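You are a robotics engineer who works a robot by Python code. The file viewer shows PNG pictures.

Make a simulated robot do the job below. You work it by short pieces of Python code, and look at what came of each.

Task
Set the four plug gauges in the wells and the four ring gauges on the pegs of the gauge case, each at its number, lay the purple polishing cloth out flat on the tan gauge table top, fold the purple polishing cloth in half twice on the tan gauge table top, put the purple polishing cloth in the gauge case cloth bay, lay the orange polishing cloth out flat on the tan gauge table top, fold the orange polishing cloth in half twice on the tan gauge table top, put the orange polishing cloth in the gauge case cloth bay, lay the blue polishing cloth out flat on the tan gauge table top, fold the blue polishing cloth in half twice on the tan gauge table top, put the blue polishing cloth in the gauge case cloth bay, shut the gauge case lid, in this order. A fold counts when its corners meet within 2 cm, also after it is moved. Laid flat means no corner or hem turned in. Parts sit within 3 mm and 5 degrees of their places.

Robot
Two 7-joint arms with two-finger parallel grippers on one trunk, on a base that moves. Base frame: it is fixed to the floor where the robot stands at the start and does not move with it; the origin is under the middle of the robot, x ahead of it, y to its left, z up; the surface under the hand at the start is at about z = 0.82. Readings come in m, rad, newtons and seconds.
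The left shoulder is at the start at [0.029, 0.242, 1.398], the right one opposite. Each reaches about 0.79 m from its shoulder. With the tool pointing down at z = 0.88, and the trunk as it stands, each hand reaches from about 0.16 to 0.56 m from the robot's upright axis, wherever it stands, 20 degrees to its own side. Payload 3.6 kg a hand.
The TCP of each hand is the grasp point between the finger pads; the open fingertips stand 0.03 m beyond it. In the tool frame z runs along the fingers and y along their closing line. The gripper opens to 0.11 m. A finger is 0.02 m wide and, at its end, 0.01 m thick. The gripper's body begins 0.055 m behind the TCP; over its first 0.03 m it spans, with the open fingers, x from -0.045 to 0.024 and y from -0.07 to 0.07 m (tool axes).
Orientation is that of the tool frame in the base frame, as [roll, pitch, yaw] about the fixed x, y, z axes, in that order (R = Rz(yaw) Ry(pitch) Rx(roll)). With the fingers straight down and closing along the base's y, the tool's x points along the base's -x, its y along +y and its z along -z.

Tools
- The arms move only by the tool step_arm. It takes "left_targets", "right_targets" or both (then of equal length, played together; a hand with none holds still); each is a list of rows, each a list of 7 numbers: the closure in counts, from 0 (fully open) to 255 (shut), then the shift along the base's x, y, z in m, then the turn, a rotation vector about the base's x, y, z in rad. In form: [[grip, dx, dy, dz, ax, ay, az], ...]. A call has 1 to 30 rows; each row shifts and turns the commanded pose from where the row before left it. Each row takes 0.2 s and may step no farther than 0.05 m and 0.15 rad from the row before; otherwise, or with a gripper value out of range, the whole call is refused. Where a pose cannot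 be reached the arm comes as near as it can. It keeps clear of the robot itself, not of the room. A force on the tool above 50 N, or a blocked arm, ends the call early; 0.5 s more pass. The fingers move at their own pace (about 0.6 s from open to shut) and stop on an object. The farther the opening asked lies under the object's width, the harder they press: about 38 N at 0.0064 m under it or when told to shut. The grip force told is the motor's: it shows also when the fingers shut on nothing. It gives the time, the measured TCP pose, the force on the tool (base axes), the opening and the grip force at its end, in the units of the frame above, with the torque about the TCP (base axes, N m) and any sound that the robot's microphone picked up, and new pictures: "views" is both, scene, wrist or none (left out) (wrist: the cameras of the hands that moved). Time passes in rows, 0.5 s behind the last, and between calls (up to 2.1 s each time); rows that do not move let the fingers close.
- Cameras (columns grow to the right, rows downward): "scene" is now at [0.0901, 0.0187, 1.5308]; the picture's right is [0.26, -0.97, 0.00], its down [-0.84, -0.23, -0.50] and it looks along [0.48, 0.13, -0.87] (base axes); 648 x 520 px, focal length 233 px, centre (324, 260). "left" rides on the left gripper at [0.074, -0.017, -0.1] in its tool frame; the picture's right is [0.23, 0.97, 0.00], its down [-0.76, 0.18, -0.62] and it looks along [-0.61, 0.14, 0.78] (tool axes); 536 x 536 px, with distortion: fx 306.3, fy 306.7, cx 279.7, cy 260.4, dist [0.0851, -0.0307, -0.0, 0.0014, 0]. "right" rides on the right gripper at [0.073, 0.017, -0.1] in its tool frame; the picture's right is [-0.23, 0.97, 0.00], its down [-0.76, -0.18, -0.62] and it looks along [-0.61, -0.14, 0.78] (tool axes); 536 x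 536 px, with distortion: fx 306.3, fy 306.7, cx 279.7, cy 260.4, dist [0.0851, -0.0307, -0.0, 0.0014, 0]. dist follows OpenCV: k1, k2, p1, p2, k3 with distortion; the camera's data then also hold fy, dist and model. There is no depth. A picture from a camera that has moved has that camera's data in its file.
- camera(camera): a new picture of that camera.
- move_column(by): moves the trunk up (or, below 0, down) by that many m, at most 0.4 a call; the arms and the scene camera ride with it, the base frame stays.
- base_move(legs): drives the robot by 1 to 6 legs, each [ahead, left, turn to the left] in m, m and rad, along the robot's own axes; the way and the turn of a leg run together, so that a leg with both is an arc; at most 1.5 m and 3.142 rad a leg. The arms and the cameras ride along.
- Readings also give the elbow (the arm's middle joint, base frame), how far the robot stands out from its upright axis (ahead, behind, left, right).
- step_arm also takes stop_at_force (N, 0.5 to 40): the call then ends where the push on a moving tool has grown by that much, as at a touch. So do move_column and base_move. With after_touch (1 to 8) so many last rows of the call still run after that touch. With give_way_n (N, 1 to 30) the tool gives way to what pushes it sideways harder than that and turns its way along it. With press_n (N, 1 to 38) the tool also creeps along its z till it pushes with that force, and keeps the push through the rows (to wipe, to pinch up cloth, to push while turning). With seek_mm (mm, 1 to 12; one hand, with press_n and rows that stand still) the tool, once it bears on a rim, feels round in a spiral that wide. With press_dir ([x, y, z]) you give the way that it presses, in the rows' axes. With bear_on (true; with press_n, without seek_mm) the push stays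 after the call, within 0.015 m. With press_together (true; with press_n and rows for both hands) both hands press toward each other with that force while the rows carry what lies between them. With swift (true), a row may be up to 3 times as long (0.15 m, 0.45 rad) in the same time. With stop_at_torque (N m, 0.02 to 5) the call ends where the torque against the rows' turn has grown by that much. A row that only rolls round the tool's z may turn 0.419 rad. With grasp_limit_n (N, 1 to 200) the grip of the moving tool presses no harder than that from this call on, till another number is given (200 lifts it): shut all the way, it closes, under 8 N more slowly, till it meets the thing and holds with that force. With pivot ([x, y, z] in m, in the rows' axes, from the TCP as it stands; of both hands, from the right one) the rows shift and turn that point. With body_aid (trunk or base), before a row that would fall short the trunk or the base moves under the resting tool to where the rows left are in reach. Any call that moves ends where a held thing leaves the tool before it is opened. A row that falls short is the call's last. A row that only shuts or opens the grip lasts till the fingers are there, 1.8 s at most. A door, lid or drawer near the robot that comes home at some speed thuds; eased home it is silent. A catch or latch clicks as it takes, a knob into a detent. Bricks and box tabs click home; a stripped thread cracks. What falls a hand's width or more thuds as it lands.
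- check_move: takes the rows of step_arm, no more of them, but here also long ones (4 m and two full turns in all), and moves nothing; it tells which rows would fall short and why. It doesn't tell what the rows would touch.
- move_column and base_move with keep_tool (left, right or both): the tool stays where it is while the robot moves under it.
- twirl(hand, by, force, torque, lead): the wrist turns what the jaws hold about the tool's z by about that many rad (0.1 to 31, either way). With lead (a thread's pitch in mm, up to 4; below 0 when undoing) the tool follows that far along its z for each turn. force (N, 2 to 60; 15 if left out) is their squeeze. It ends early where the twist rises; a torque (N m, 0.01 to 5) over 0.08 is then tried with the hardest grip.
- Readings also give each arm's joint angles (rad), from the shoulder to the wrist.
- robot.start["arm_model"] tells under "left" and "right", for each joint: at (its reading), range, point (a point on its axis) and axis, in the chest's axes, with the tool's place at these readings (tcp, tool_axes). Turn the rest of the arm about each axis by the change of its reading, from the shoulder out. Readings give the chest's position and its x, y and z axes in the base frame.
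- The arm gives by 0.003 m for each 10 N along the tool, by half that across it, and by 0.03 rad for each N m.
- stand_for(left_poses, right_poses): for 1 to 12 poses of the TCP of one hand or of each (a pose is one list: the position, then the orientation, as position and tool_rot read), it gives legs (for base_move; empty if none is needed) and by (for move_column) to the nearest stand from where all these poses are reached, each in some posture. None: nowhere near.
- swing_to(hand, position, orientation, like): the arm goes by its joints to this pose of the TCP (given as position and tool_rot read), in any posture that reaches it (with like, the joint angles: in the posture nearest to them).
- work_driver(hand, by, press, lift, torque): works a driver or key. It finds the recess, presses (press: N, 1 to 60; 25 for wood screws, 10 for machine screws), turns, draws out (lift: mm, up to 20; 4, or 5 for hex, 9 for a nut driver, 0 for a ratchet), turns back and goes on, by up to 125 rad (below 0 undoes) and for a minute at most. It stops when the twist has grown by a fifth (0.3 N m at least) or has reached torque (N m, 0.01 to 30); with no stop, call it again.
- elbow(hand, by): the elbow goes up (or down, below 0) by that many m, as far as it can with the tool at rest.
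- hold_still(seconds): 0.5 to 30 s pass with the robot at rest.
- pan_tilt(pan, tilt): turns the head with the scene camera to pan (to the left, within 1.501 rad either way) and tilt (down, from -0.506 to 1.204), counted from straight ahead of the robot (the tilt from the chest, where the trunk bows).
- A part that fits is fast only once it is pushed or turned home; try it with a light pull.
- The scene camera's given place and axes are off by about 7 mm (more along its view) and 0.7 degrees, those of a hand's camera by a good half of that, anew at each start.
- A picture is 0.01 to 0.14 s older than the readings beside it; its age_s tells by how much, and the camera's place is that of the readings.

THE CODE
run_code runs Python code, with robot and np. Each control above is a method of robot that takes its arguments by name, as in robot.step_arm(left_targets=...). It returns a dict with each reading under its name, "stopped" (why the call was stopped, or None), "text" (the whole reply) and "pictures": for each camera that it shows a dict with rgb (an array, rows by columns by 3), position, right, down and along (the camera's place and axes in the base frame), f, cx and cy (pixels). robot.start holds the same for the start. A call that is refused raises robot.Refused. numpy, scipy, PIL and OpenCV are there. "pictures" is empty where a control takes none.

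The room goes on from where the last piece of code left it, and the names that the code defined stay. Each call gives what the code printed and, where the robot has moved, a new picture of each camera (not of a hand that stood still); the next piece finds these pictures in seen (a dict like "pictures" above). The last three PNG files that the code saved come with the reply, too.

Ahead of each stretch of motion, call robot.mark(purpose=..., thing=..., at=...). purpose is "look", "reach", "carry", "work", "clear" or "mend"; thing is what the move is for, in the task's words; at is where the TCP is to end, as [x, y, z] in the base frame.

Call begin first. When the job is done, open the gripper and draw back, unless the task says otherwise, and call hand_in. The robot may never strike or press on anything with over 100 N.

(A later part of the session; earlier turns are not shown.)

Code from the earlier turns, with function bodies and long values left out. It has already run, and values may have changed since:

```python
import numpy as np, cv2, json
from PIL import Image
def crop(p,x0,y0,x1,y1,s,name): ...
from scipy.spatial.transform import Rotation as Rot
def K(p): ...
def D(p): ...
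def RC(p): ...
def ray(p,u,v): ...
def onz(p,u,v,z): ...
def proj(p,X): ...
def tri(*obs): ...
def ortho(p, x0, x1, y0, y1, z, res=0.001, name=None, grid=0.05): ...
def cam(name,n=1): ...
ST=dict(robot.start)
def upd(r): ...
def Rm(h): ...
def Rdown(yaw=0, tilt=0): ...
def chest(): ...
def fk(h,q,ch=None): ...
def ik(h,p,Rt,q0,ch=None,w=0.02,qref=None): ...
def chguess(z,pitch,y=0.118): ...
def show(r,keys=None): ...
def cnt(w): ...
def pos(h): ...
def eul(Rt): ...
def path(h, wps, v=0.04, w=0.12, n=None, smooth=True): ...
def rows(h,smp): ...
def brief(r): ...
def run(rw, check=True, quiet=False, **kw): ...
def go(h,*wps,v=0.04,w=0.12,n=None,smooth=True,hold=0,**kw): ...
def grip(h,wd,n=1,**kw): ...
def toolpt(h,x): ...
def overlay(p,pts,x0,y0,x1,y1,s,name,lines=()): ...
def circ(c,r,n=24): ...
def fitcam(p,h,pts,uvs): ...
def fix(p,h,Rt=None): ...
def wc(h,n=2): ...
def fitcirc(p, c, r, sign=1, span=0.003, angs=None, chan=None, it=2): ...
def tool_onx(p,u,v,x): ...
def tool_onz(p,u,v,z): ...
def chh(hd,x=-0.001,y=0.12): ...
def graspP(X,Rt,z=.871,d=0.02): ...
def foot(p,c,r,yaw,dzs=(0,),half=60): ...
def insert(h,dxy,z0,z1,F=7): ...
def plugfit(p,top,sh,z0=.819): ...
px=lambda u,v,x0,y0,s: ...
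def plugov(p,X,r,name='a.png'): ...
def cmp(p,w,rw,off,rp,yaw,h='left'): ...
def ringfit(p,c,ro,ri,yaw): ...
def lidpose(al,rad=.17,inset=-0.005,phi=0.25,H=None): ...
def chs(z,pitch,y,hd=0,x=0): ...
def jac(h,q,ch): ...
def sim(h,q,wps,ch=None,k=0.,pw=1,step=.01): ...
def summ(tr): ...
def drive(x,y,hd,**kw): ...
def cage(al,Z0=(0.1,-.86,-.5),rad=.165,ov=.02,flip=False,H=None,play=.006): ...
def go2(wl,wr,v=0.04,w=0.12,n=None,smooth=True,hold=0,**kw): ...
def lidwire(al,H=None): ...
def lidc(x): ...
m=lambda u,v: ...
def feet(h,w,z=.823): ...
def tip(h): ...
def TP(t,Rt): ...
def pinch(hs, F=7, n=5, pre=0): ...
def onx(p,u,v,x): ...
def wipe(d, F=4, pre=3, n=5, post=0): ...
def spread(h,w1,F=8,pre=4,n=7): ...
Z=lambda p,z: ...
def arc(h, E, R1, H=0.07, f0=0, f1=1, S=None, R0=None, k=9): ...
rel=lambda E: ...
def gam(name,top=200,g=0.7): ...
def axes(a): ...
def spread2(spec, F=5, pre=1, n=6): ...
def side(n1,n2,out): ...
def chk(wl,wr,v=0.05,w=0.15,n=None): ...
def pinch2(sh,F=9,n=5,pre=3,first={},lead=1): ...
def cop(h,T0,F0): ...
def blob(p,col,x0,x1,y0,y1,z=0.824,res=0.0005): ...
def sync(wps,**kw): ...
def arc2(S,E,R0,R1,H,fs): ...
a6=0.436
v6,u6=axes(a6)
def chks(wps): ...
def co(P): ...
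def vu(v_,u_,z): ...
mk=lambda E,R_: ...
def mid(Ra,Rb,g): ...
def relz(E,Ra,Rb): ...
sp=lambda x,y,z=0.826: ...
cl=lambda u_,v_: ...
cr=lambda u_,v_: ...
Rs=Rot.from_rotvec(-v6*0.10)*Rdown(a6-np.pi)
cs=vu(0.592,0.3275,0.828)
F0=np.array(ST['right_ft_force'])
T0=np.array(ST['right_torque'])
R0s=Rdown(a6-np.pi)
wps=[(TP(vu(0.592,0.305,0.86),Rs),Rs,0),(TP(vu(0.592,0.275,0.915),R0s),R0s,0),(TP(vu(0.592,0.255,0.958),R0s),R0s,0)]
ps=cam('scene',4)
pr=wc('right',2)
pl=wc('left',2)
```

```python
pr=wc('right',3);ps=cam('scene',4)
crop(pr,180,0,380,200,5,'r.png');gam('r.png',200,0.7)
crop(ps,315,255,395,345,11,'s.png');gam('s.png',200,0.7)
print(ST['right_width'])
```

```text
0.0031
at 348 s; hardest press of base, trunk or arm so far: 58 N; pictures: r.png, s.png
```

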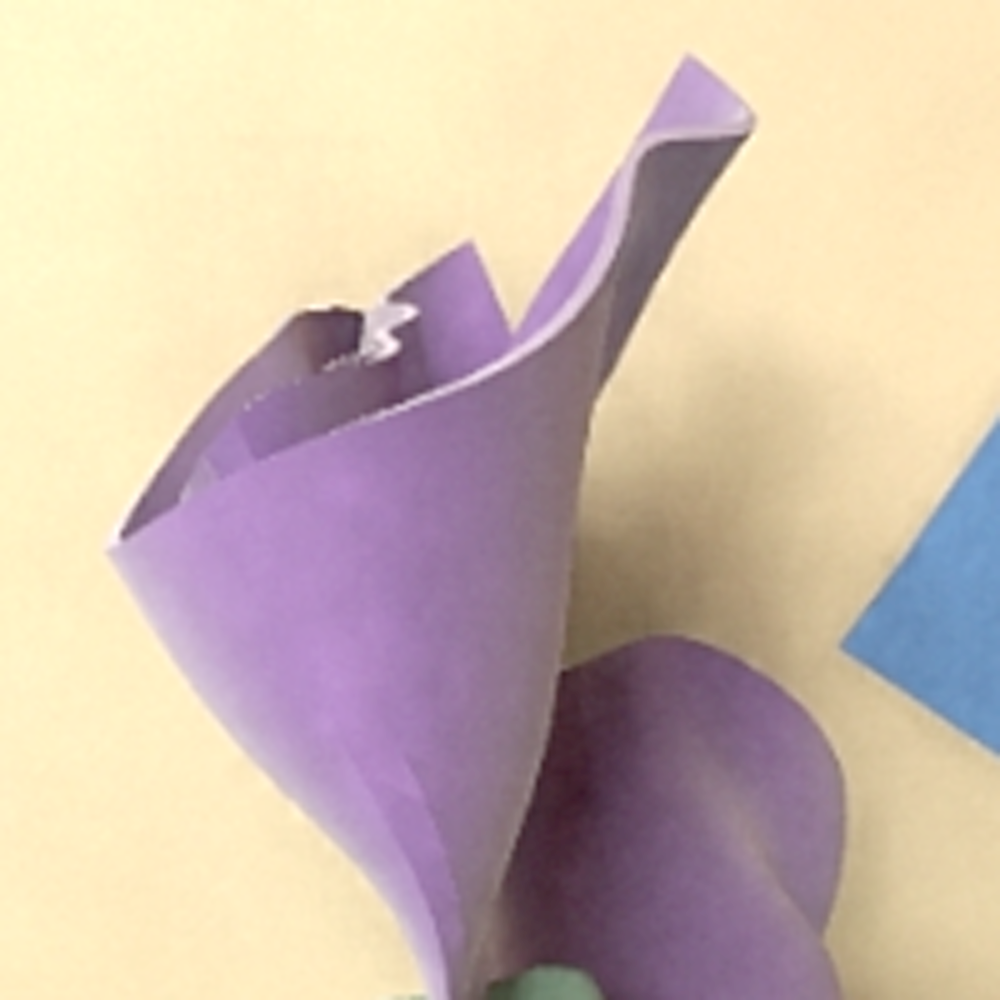

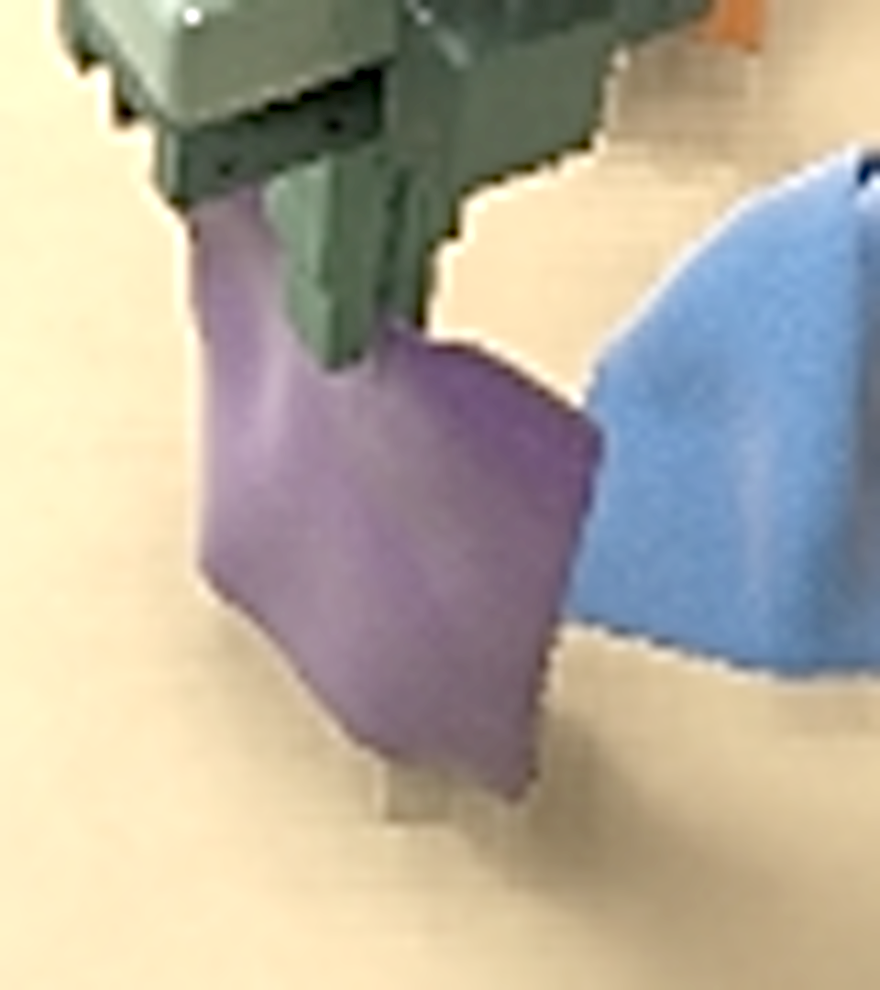

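```python
Rl1=Rot.from_rotvec(-v6*0.12)*R0s;Rl2=Rot.from_rotvec(-v6*0.25)*R0s
wps=[(TP(vu(0.592,0.275,0.942),R0s),R0s,0),(TP(vu(0.592,0.305,0.912),Rl1),Rl1,0),(TP(vu(0.592,0.345,0.868),Rl2),Rl2,0),(TP(vu(0.592,0.368,0.84),Rl2),Rl2,0),(TP(vu(0.592,0.375,0.831),Rl2),Rl2,0)]
print(Rl2.apply([0,0,1])@u6)
robot.mark(purpose='mend',thing='purple polishing cloth',at=[float(x) for x in wps[-1][0]])
r=go('right',*wps,v=0.018,hold=1)
ps=cam('scene',4);pr=wc('right',2)
ortho(ps,0.25,0.6,0.35,0.7,0.824,0.0004,'o.png')
Image.fromarray(pr['rgb']).resize((1072,1072),Image.BICUBIC).save('r.png')
```

```text
-0.24740395925452308
t 351.3
 left p [0.2992, 0.7603, 0.9794] rot [3.138, -0.002, 2.239] F [0.2, 0.0, -0.3] w 0.0395 gf 0.0 elbow [0.2  1.03 1.2 ] q [ 1.7  1.  -1.7  2.4  2.  -1.8  1. ]
 right p [0.3748, 0.5972, 0.8644] rot [2.882, -0.003, 0.433] F [0.3, -1.9, 14.1] w 0.0042 gf 38.1 elbow [0.31 0.38 1.16] q [ 1.6 -0.2 -2.   1.3 -2.2  1.7  0.6]
 >> right joints allow a turn about the tool's z of: [2.618, -3.665]
at 351 s; hardest press of base, trunk or arm so far: 58 N; pictures: scene, right, o.png, r.png
```

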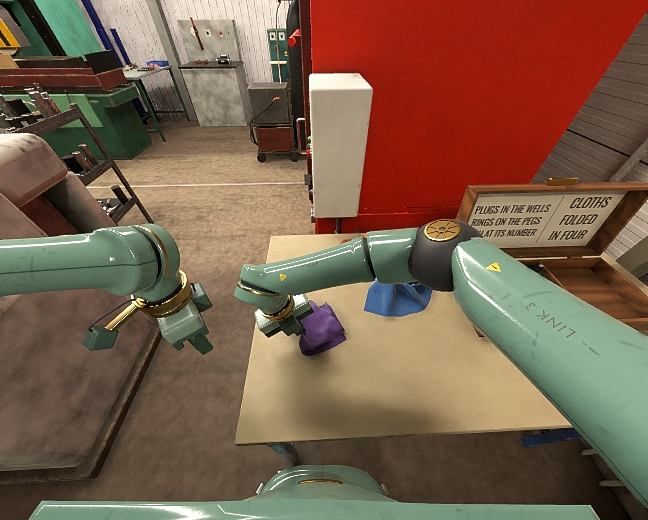

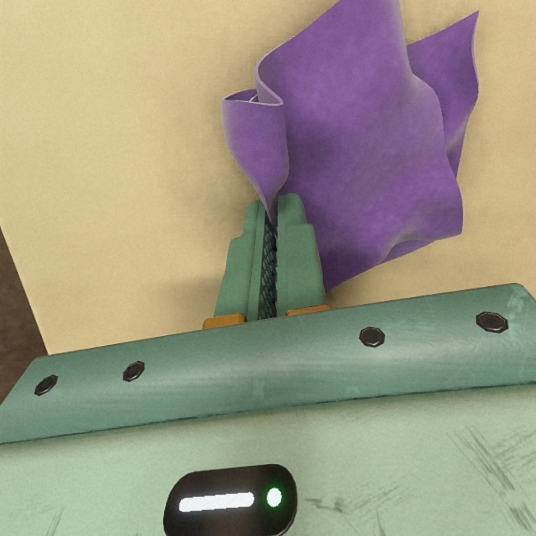

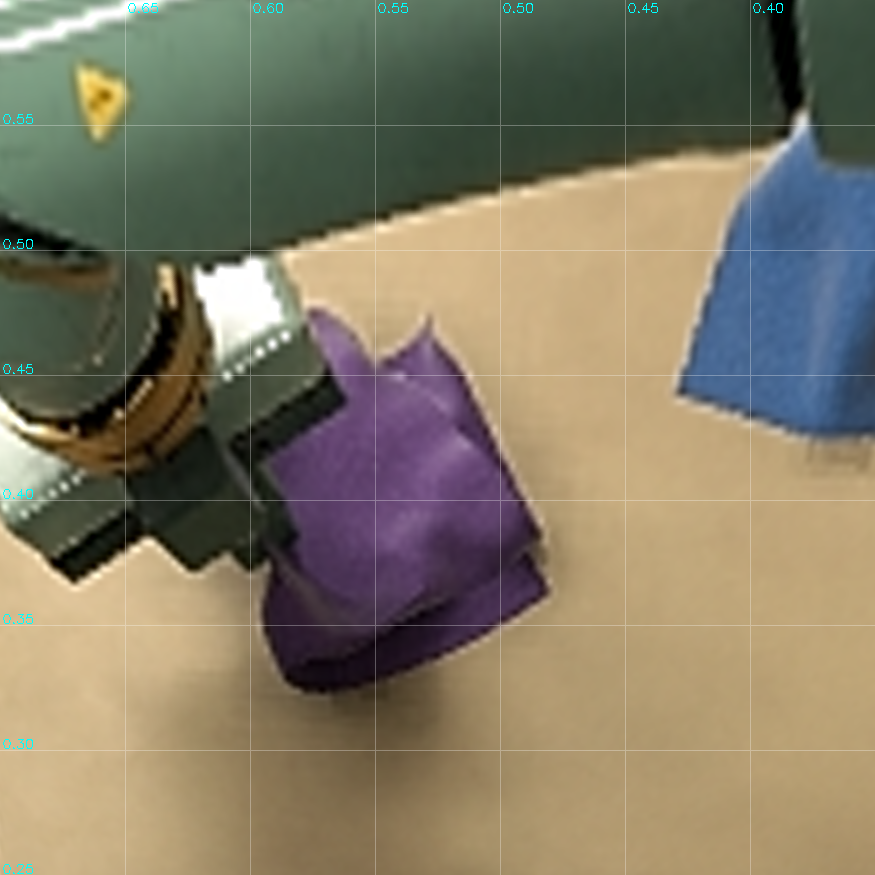

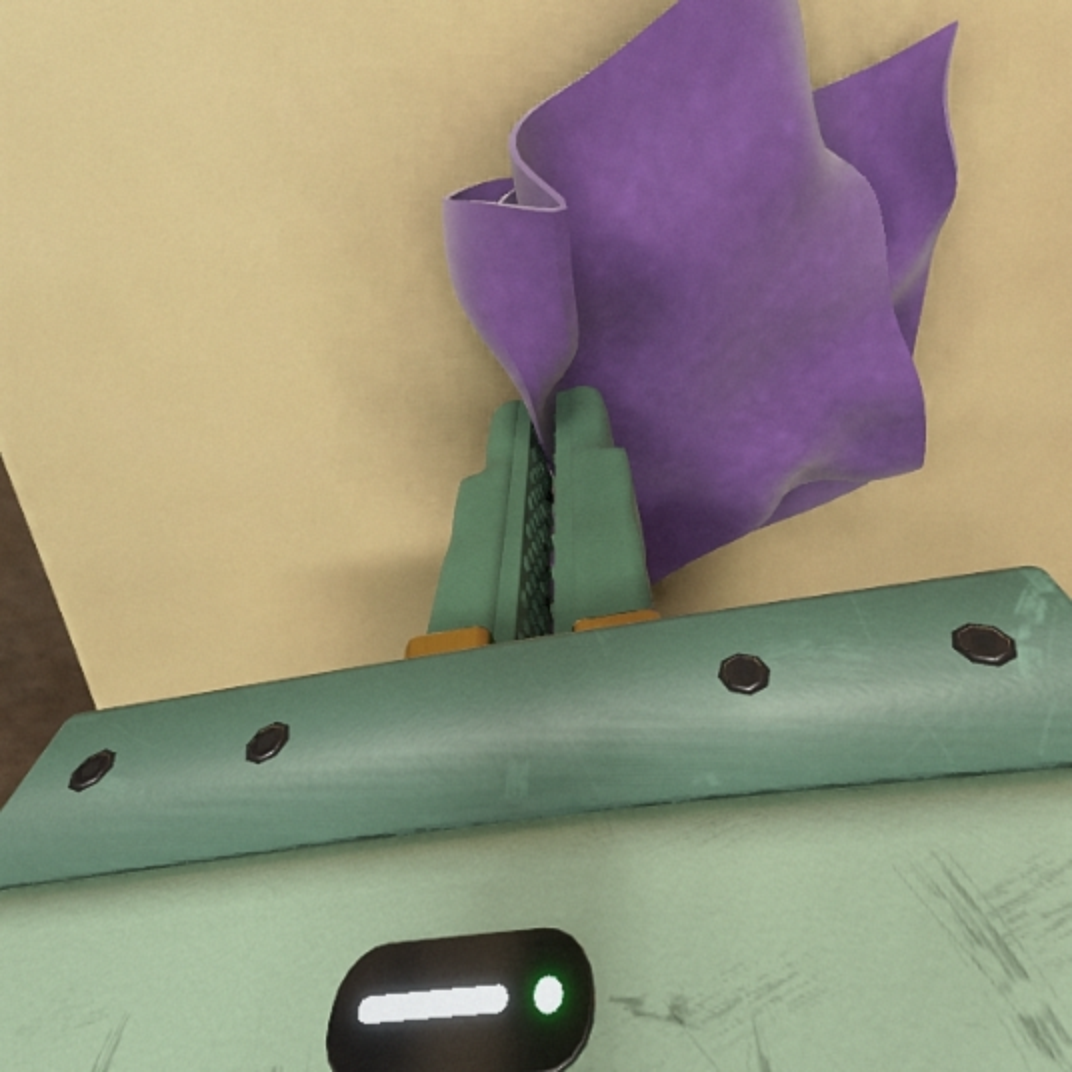

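```python
t0=tip('right');print(co(t0),t0)
hov=vu(0.575,0.29,0.905)
wps=[(TP(t0+[0,0,0.004]+u6*0.004,Rl2),Rl2,0.02),(TP(t0+[0,0,0.02]+u6*0.012,Rl2),Rl2,0.04),(TP(t0+[0,0,0.055]+u6*0.005,Rl1),Rl1,0.04),(TP(hov,R0s),R0s,0.04)]
robot.mark(purpose='mend',thing='purple polishing cloth',at=[float(x) for x in wps[-1][0]])
r=go('right',*wps,v=0.018,hold=1)
ps=cam('scene',4);pr=wc('right',3)
ortho(ps,0.25,0.6,0.35,0.7,0.824,0.0004,'o.png')
Image.fromarray(pr['rgb']).resize((1072,1072),Image.BICUBIC).save('r.png')
ortho(pr,0.25,0.6,0.35,0.7,0.826,0.0004,'o2.png')
```

```text
[0.592  0.3753] [0.3781 0.5902 0.8354]
t 353.9
 left p [0.2998, 0.7606, 0.9795] rot [3.14, -0.002, 2.239] F [-0.2, 0.3, 0.1] w 0.0395 gf 0.0 elbow [0.2  1.03 1.2 ] q [ 1.7  1.  -1.7  2.4  2.  -1.8  1. ]
 right p [0.3989, 0.5049, 0.9305] rot [-3.132, 0.0, 0.438] F [0.1, 0.3, 0.1] w 0.0403 gf 0.0 elbow [0.32 0.23 1.19] q [ 1.7  0.3 -1.8  1.7 -2.1  1.6  0.5]
 >> right joints allow a turn about the tool's z of: [2.967, -3.491]
at 354 s; hardest press of base, trunk or arm so far: 58 N; pictures: scene, right, o.png, r.png, o2.png
```

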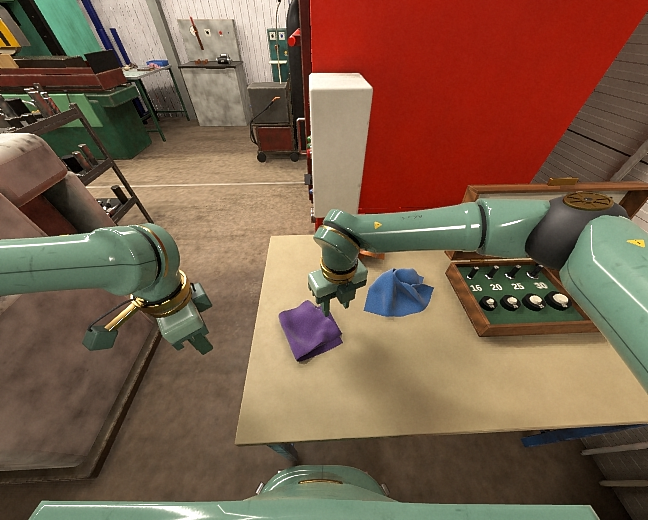

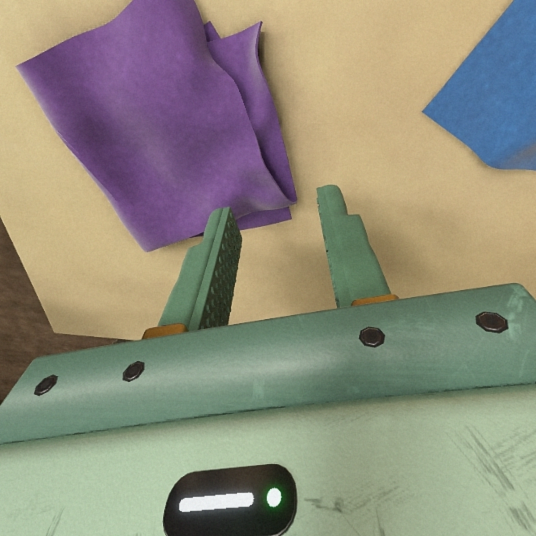

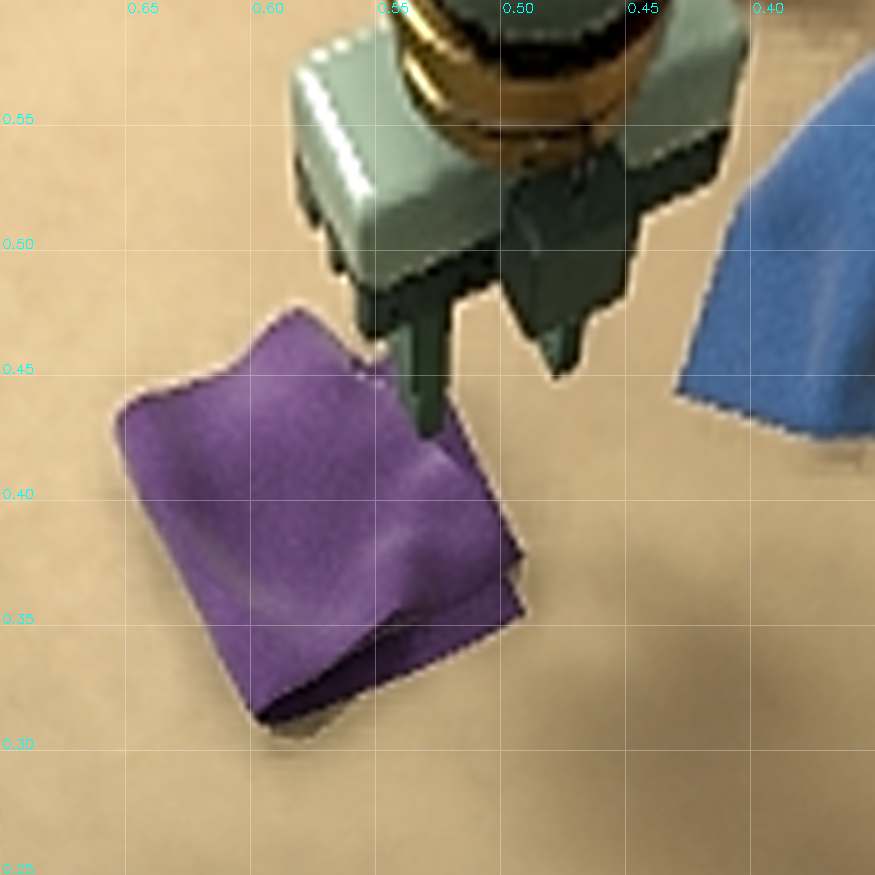

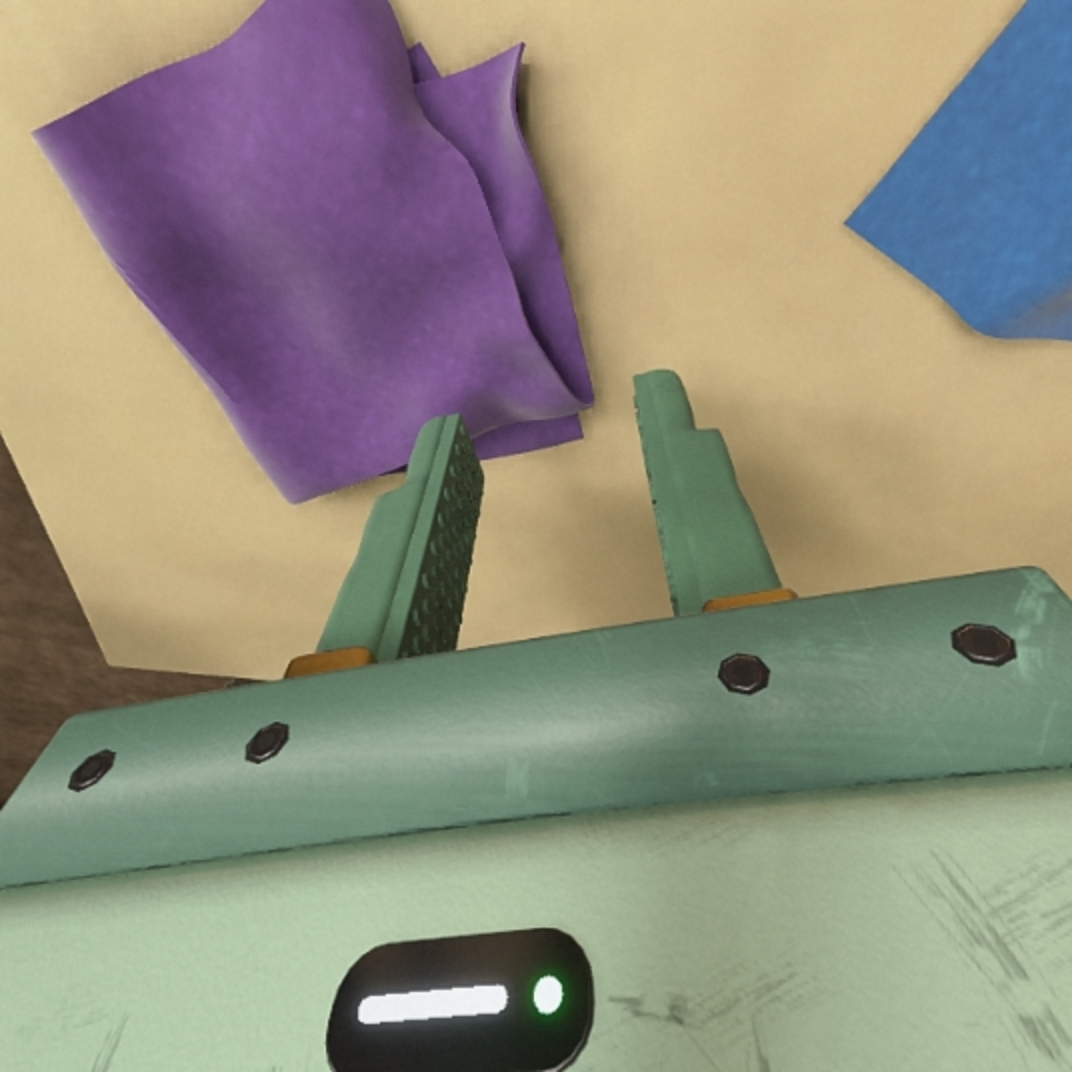

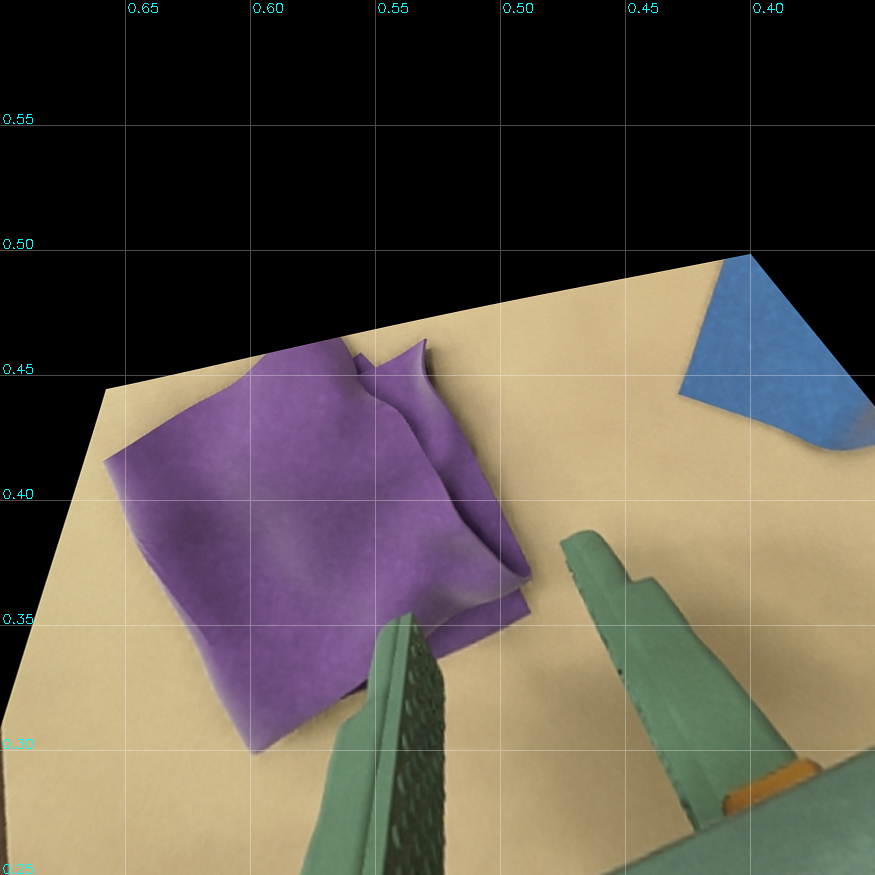

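```python
pr_a=pr;ps_a=ps
hov=vu(0.655,0.30,0.89)
Rh=Rdown(a6-np.pi,0.25)
robot.mark(purpose='mend',thing='purple polishing cloth',at=[float(x) for x in TP(hov,Rh)])
r=go('right',(TP(hov,Rh),Rh,0.04),v=0.03,hold=1)
ps=cam('scene',4);pr=wc('right',3)
Image.fromarray(pr['rgb']).resize((1072,1072),Image.BICUBIC).save('r.png');gam('r.png',220,0.75)
crop(ps,268,290,358,370,11,'s.png');gam('s.png',200,0.7)
crop(pr_a,150,0,300,130,7,'ra.png');gam('ra.png',200,0.7)
```

```text
t 355.4
 left p [0.2998, 0.7602, 0.9796] rot [3.14, -0.002, 2.238] F [0.1, 0.6, 0.0] w 0.0395 gf 0.0 elbow [0.2  1.03 1.2 ] q [ 1.7  1.  -1.7  2.4  2.  -1.8  1. ]
 right p [0.4736, 0.5521, 0.919] rot [-3.138, 0.255, 0.44] F [-0.2, 0.1, 0.3] w 0.0403 gf 0.2 elbow [0.32 0.37 1.18] q [ 1.6 -0.2 -1.9  0.7 -1.9  1.9 -0.2]
 >> right joints allow a turn about the tool's z of: [3.316, -2.793]
at 355 s; hardest press of base, trunk or arm so far: 58 N; pictures: scene, right, r.png, s.png, ra.png
```

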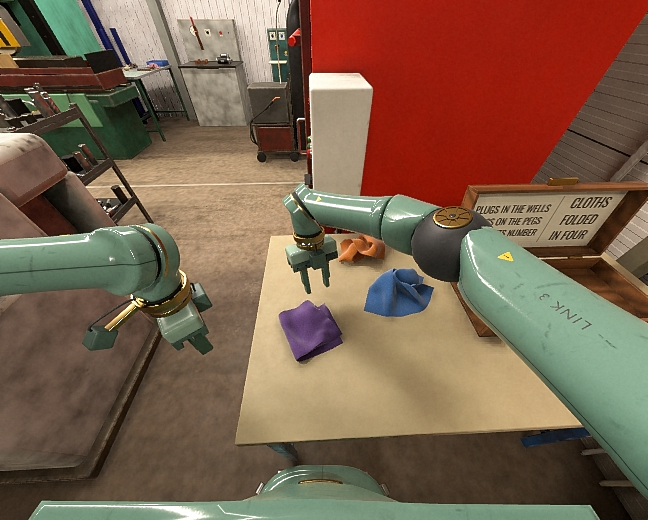

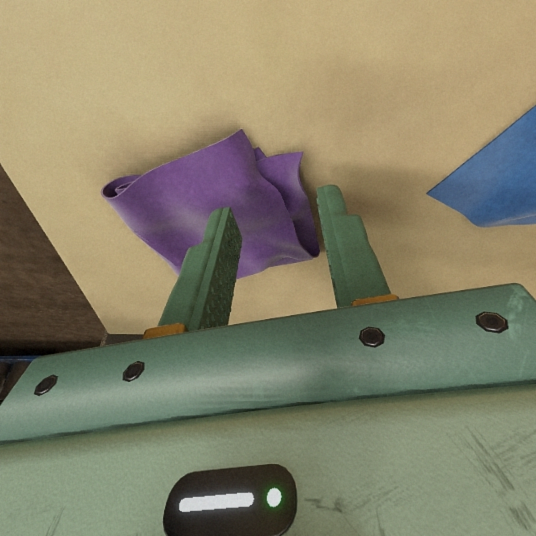

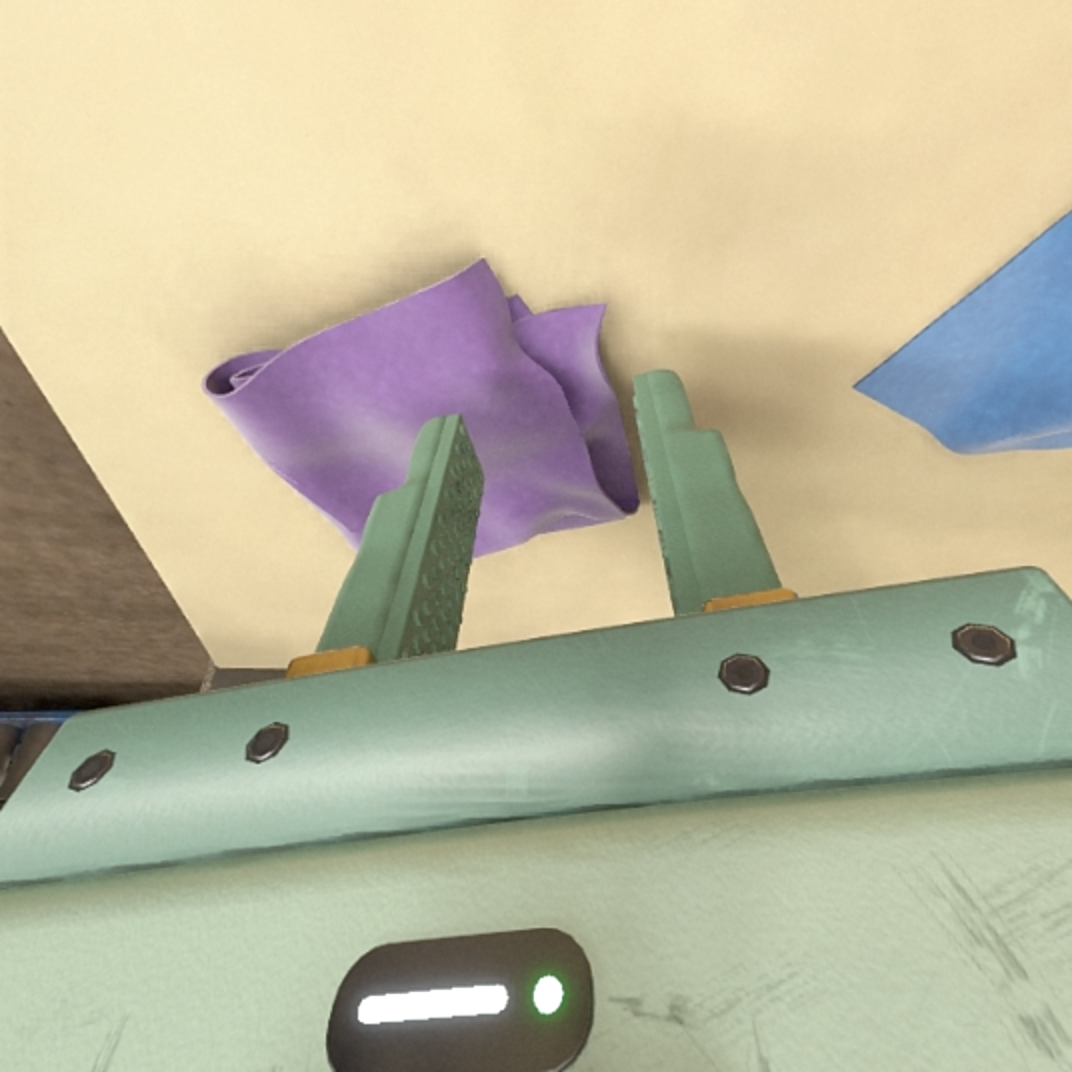

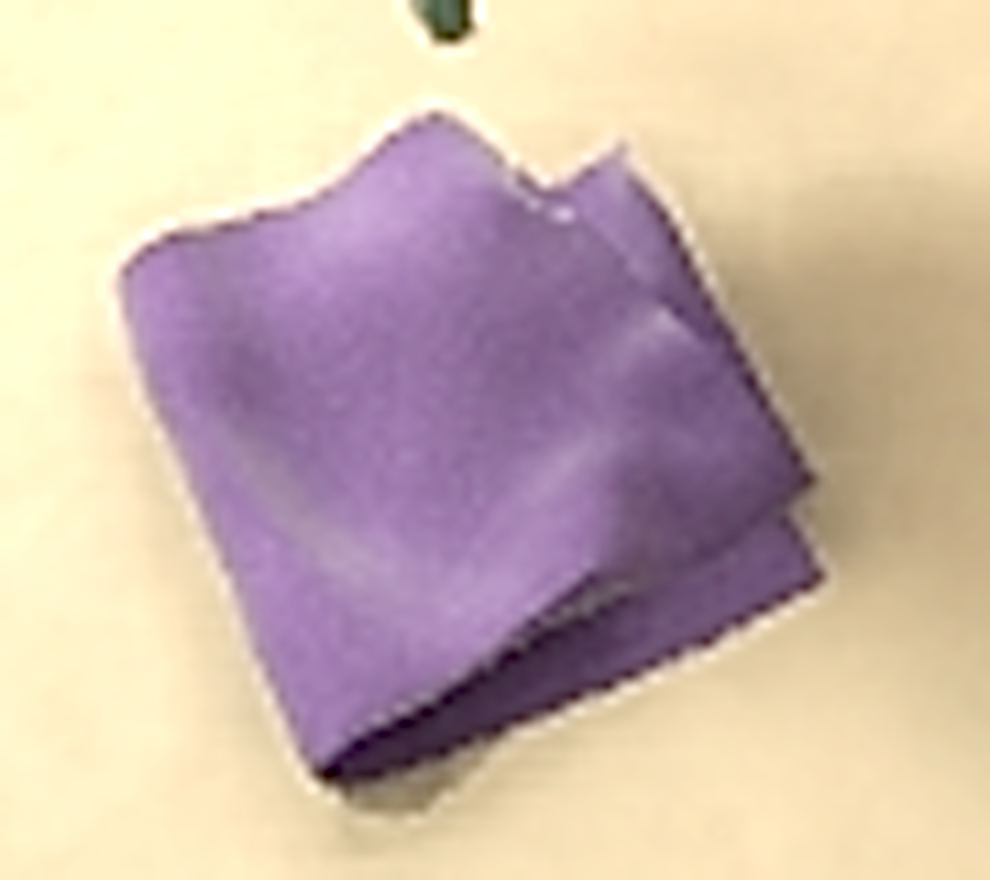

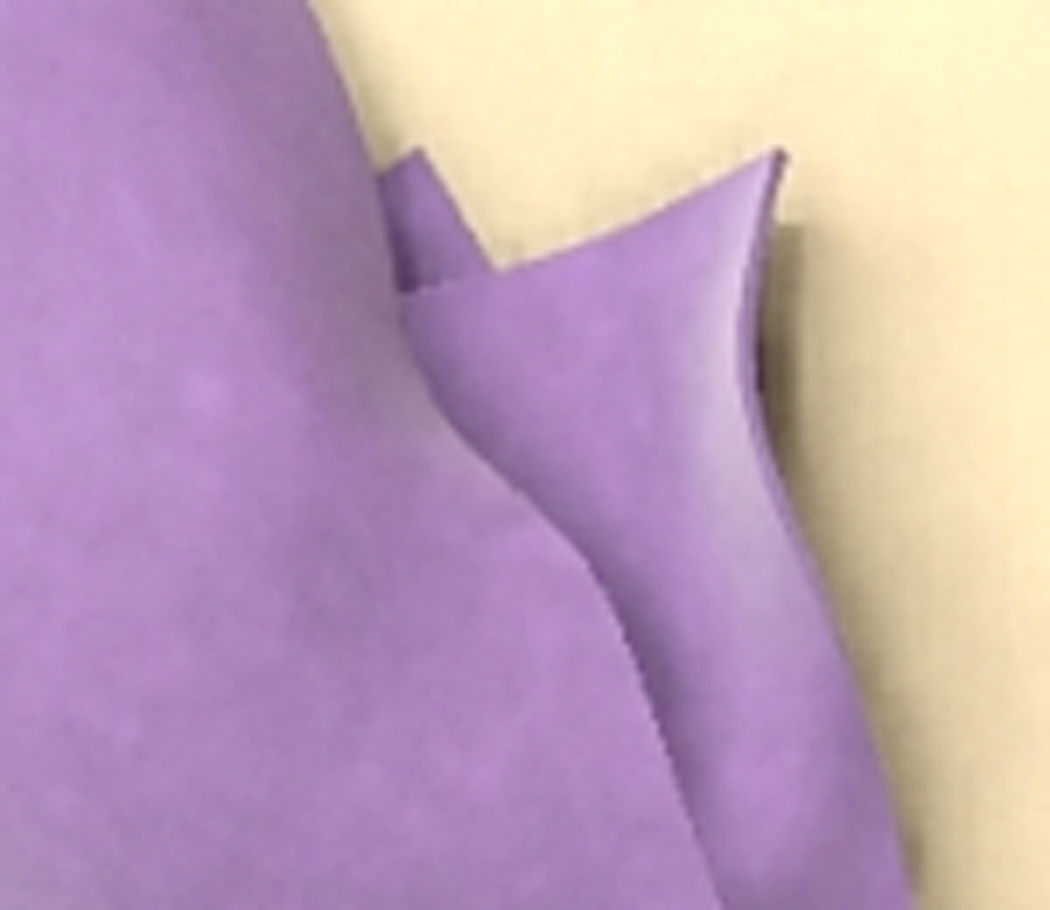

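```python
crop(pr,90,110,330,290,4.5,'r.png');gam('r.png',200,0.7)
h2=lambda u,v:((u+.5)/2-.5,(v+.5)/2-.5)
def T(name,*o):
    X,e=tri(*o);print(name,X.round(4),co(X),e);return X
L3=T('L3',(pr_a,*px(782,150,150,0,7)),(pr,*h2(605,303)))
L1=T('L1',(pr_a,*px(420,148,150,0,7)),(pr,*h2(517,294)))
L4=T('L4',(ps,*px(437,110,268,290,11)),(pr,*h2(485,258)))
SP=T('spine far',(pr_a,*h2(33,131)),(pr,*h2(203,385)))
UN=T('upper near',(pr_a,*h2(594,405)),(pr,*h2(638,510)))
print('L3 scene',T('',(ps,*px(622,143,268,290,11)),(pr,*h2(605,303))))
print('lower near',onz(pr_a,*h2(583,437),.823),co(onz(pr_a,*h2(583,437),.823)))
T('apex',(ps,*px(318,778,268,290,11)),(pr_a,*h2(295,503)))
T('arch',(ps,*px(600,572,268,290,11)),(pr_a,*h2(480,430)))
```

```text
L3 [0.4644 0.5304 0.8288] [0.645  0.2847] [0.0007, 0.0007]
L1 [0.4586 0.557  0.8227] [0.6509 0.3112] [0.0006, 0.0006]
L4 [0.4724 0.5743 0.8315] [0.6708 0.3211] [0.0053, 0.0053]
spine far [0.4198 0.6492 0.84  ] [0.6547 0.4112] [0.0004, 0.0004]
upper near [0.3721 0.4892 0.8328] [0.5439 0.2863] [0.0012, 0.0012]
 [0.4641 0.5325 0.8292] [0.6455 0.2867] [0.0013, 0.0013]
L3 scene [0.4641 0.5325 0.8292]
lower near [0.3535 0.4874 0.823 ] [0.5263 0.2926]
apex [0.3074 0.5945 0.8359] [0.5297 0.409 ] [0.0011, 0.0011]
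arch [0.3529 0.5328 0.8309] [0.5449 0.3339] [0.006, 0.006]
at 355 s; hardest press of base, trunk or arm so far: 58 N; pictures: r.png
```

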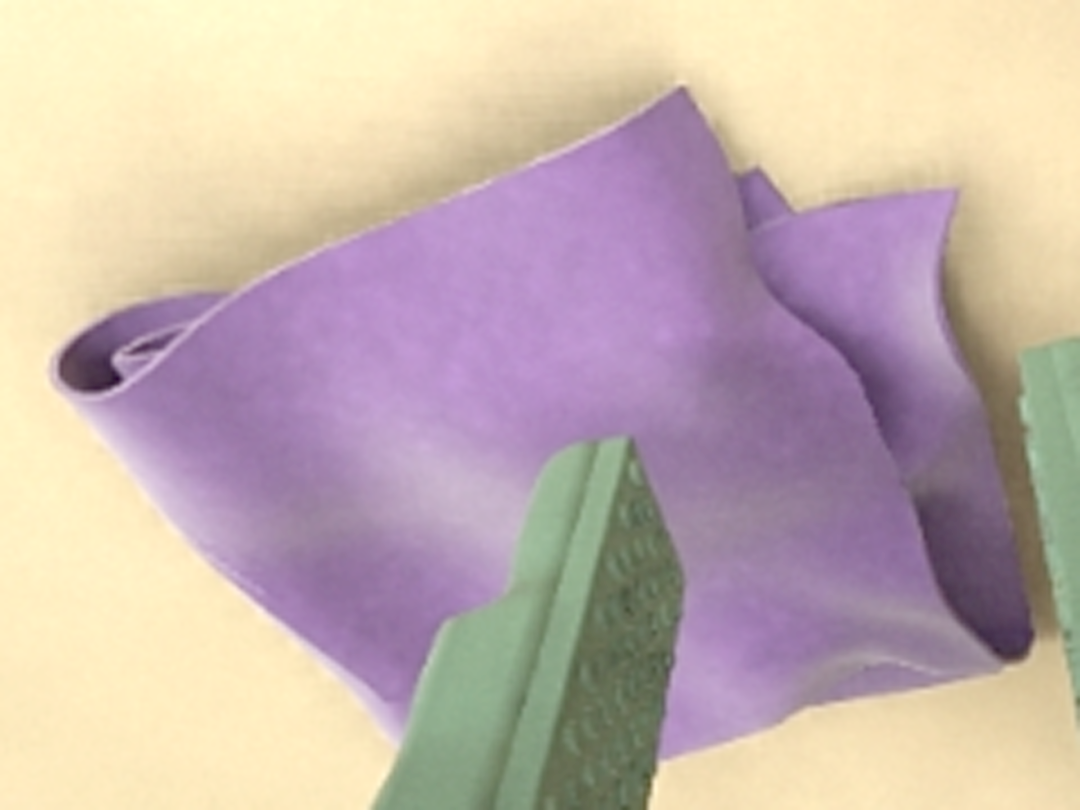

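```python
print('L4 alt',co(onz(pr,*h2(485,258),0.826)),co(onz(pr,*h2(485,258),0.832)),co(onz(pr,*h2(485,258),0.838)))
Rd=Rdown(a6-0.57-np.pi)
cd=vu(0.6505,0.3095,0.838)
robot.mark(purpose='mend',thing='purple polishing cloth',at=[float(x) for x in TP(cd,Rd)])
r=go('right',(TP(cd+[0,0,0.02],Rd),Rd,0.036),(TP(cd,Rd),Rd,0.036),v=0.02,hold=1)
pr=wc('right',3)
overlay(pr,[],130,60,400,290,4,'r.png',lines=feet('right',0.036,0.823));gam('r.png',200,0.7)
```

```text
L4 alt [0.6661 0.3172] [0.6694 0.316 ] [0.6726 0.3148]
t 357.6
 left p [0.2998, 0.7605, 0.9794] rot [3.14, -0.002, 2.239] F [0.1, 0.5, 0.1] w 0.0395 gf 0.1 elbow [0.2  1.03 1.2 ] q [ 1.7  1.  -1.7  2.4  2.  -1.8  1. ]
 right p [0.4591, 0.5548, 0.8674] rot [3.141, 0.0, -0.138] F [0.1, -0.1, 0.0] w 0.0372 gf 0.0 elbow [0.32 0.31 1.14] q [ 1.5  0.  -1.8  1.1 -2.1  1.5  0.8]
 >> right joints allow a turn about the tool's z of: [2.443, -3.84]
at 358 s; hardest press of base, trunk or arm so far: 58 N; pictures: scene, right, r.png
```

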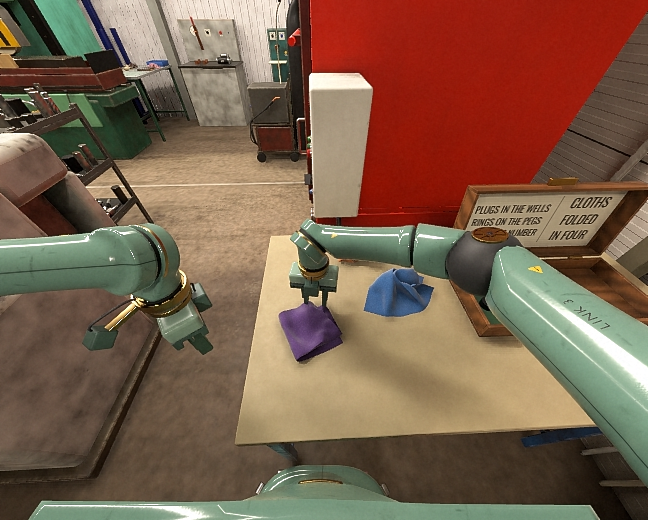

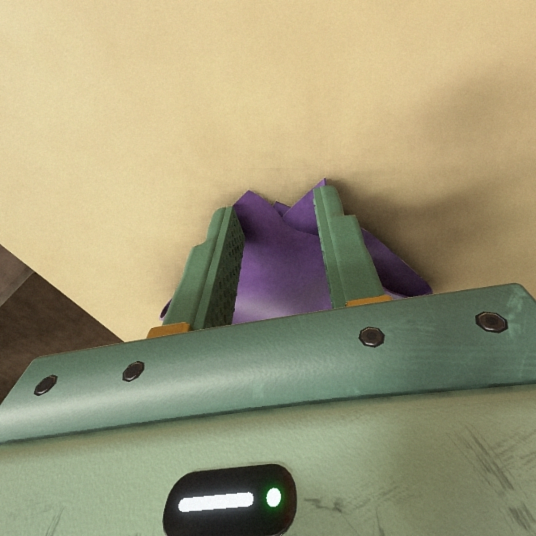

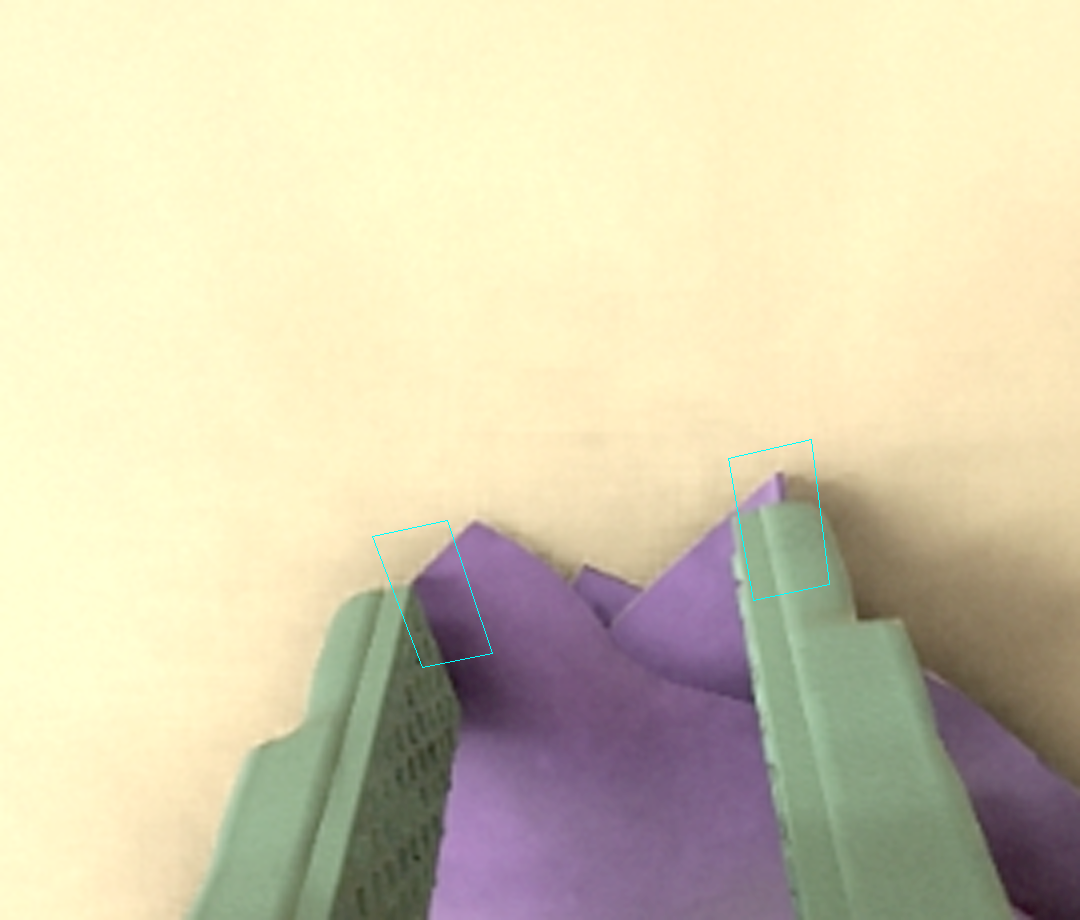

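```python
robot.mark(purpose='mend',thing='purple polishing cloth',at=[float(x) for x in TP(vu(0.645,0.3145,0.823),Rd)])
r=go('right',(TP(vu(0.649,0.3095,0.8245),Rd),Rd,0.036),n=2,quiet=True)
F0=np.array(ST['right_ft_force']);T0=np.array(ST['right_torque'])
r=spread2({'right':(0.006,-0.005*v6+0.006*u6)},F=5,pre=2,n=6)
print(cop('right',T0,F0),co(tip('right')),tip('right'))
pr=wc('right',3)
crop(pr,130,60,400,290,4,'r.png');gam('r.png',200,0.7)
```

```text
t 360.7
 left p [0.2996, 0.7605, 0.9795] rot [3.14, -0.002, 2.239] F [-0.3, 0.5, 0.1] w 0.0395 gf 0.0 elbow [0.2  1.03 1.2 ] q [ 1.7  1.  -1.7  2.4  2.  -1.8  1. ]
 right p [0.4505, 0.5586, 0.8546] rot [3.142, 0.0, -0.134] F [1.5, -0.1, 5.6] w 0.0060 gf 3.2 elbow [0.32 0.32 1.13] q [ 1.5  0.  -1.8  1.2 -2.1  1.5  0.9]
 >> right joints allow a turn about the tool's z of: [2.443, -3.84]
(array([0.0008, 0.0039]), array([ 1.3,  0.2, -4.5])) [0.6443 0.3161] [0.4505 0.5586 0.8246]
at 361 s; hardest press of base, trunk or arm so far: 58 N; pictures: scene, right, r.png
```

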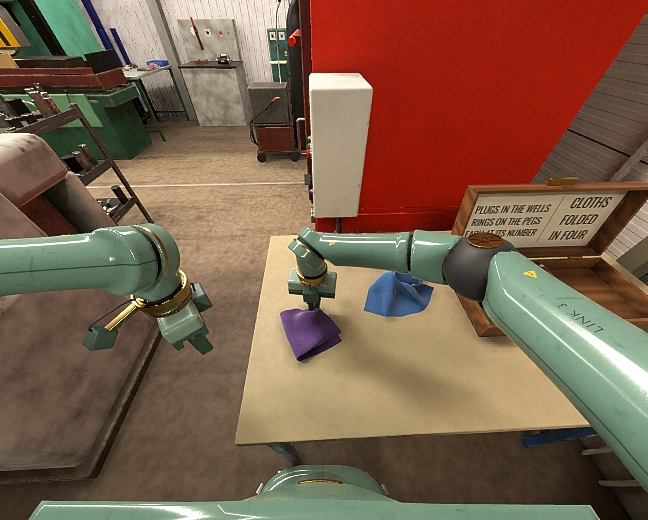

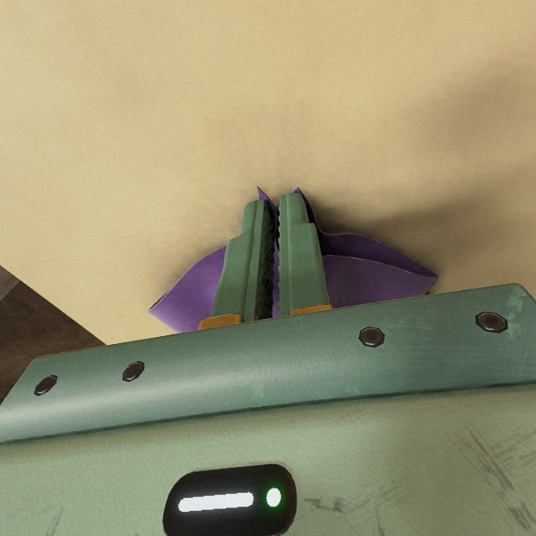

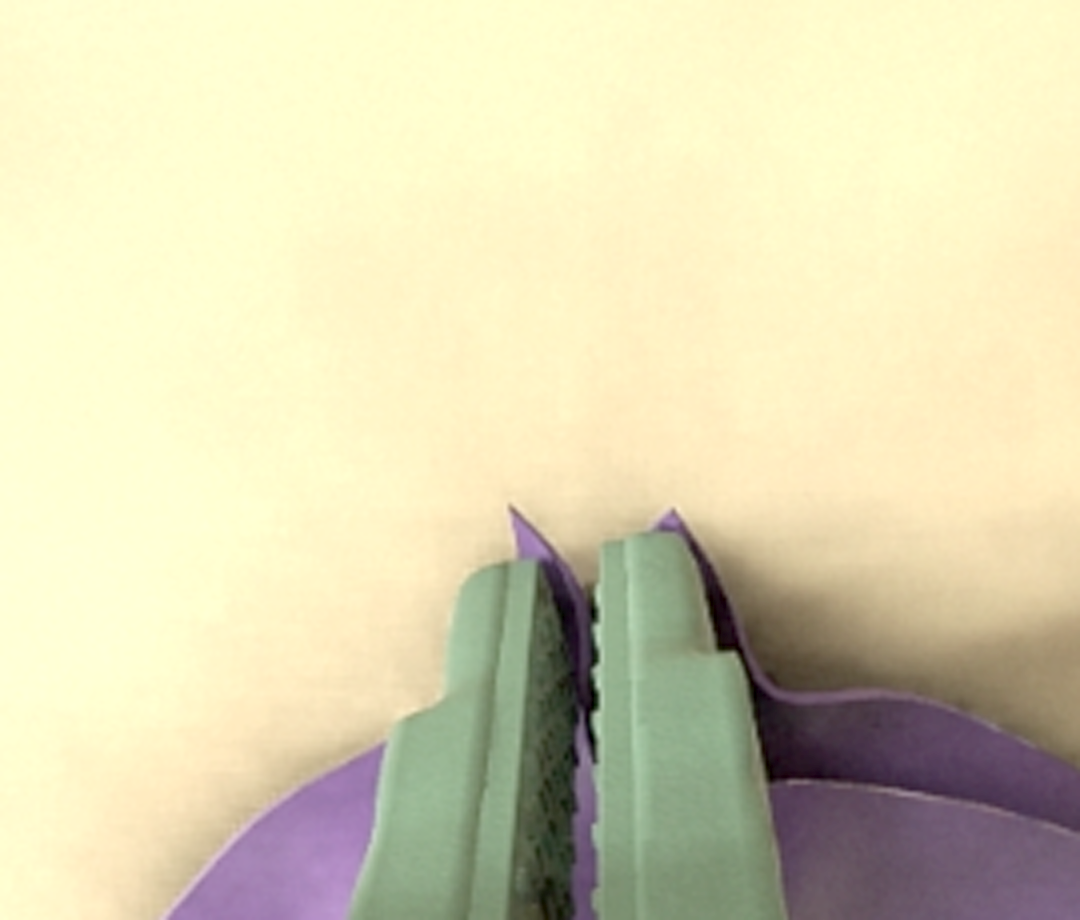

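```python
t0=tip('right')
Rh2=Rdown(a6-0.2-np.pi,0.1)
hov=vu(0.645,0.335,0.89)
robot.mark(purpose='clear',thing='purple polishing cloth',at=[float(x) for x in TP(hov,Rh2)])
r=go('right',(TP(t0+[0,0,0.006],Rd),Rd,0.008),(TP(t0+[0,0,0.016],Rd),Rd,0.016),(TP(t0+[0,0,0.035],Rd),Rd,0.03),(TP(hov,Rh2),Rh2,0.044),v=0.014,hold=1)
ps=cam('scene',4);pr=wc('right',3)
crop(pr,130,60,400,290,4,'r.png');gam('r.png',200,0.7)
crop(ps,268,290,358,370,11,'s.png');gam('s.png',200,0.7)
```

```text
t 362.8
 left p [0.2998, 0.7604, 0.9795] rot [3.14, -0.002, 2.238] F [0.0, 0.4, -0.1] w 0.0395 gf 0.1 elbow [0.2  1.03 1.2 ] q [ 1.7  1.  -1.7  2.4  2.  -1.8  1. ]
 right p [0.446, 0.5769, 0.918] rot [3.138, 0.098, 0.234] F [0.2, -0.3, 0.1] w 0.0429 gf 0.1 elbow [0.32 0.34 1.18] q [ 1.6 -0.  -1.8  1.1 -2.   1.7  0.4]
 >> right joints allow a turn about the tool's z of: [2.967, -3.316]
at 363 s; hardest press of base, trunk or arm so far: 58 N; pictures: scene, right, r.png, s.png
```

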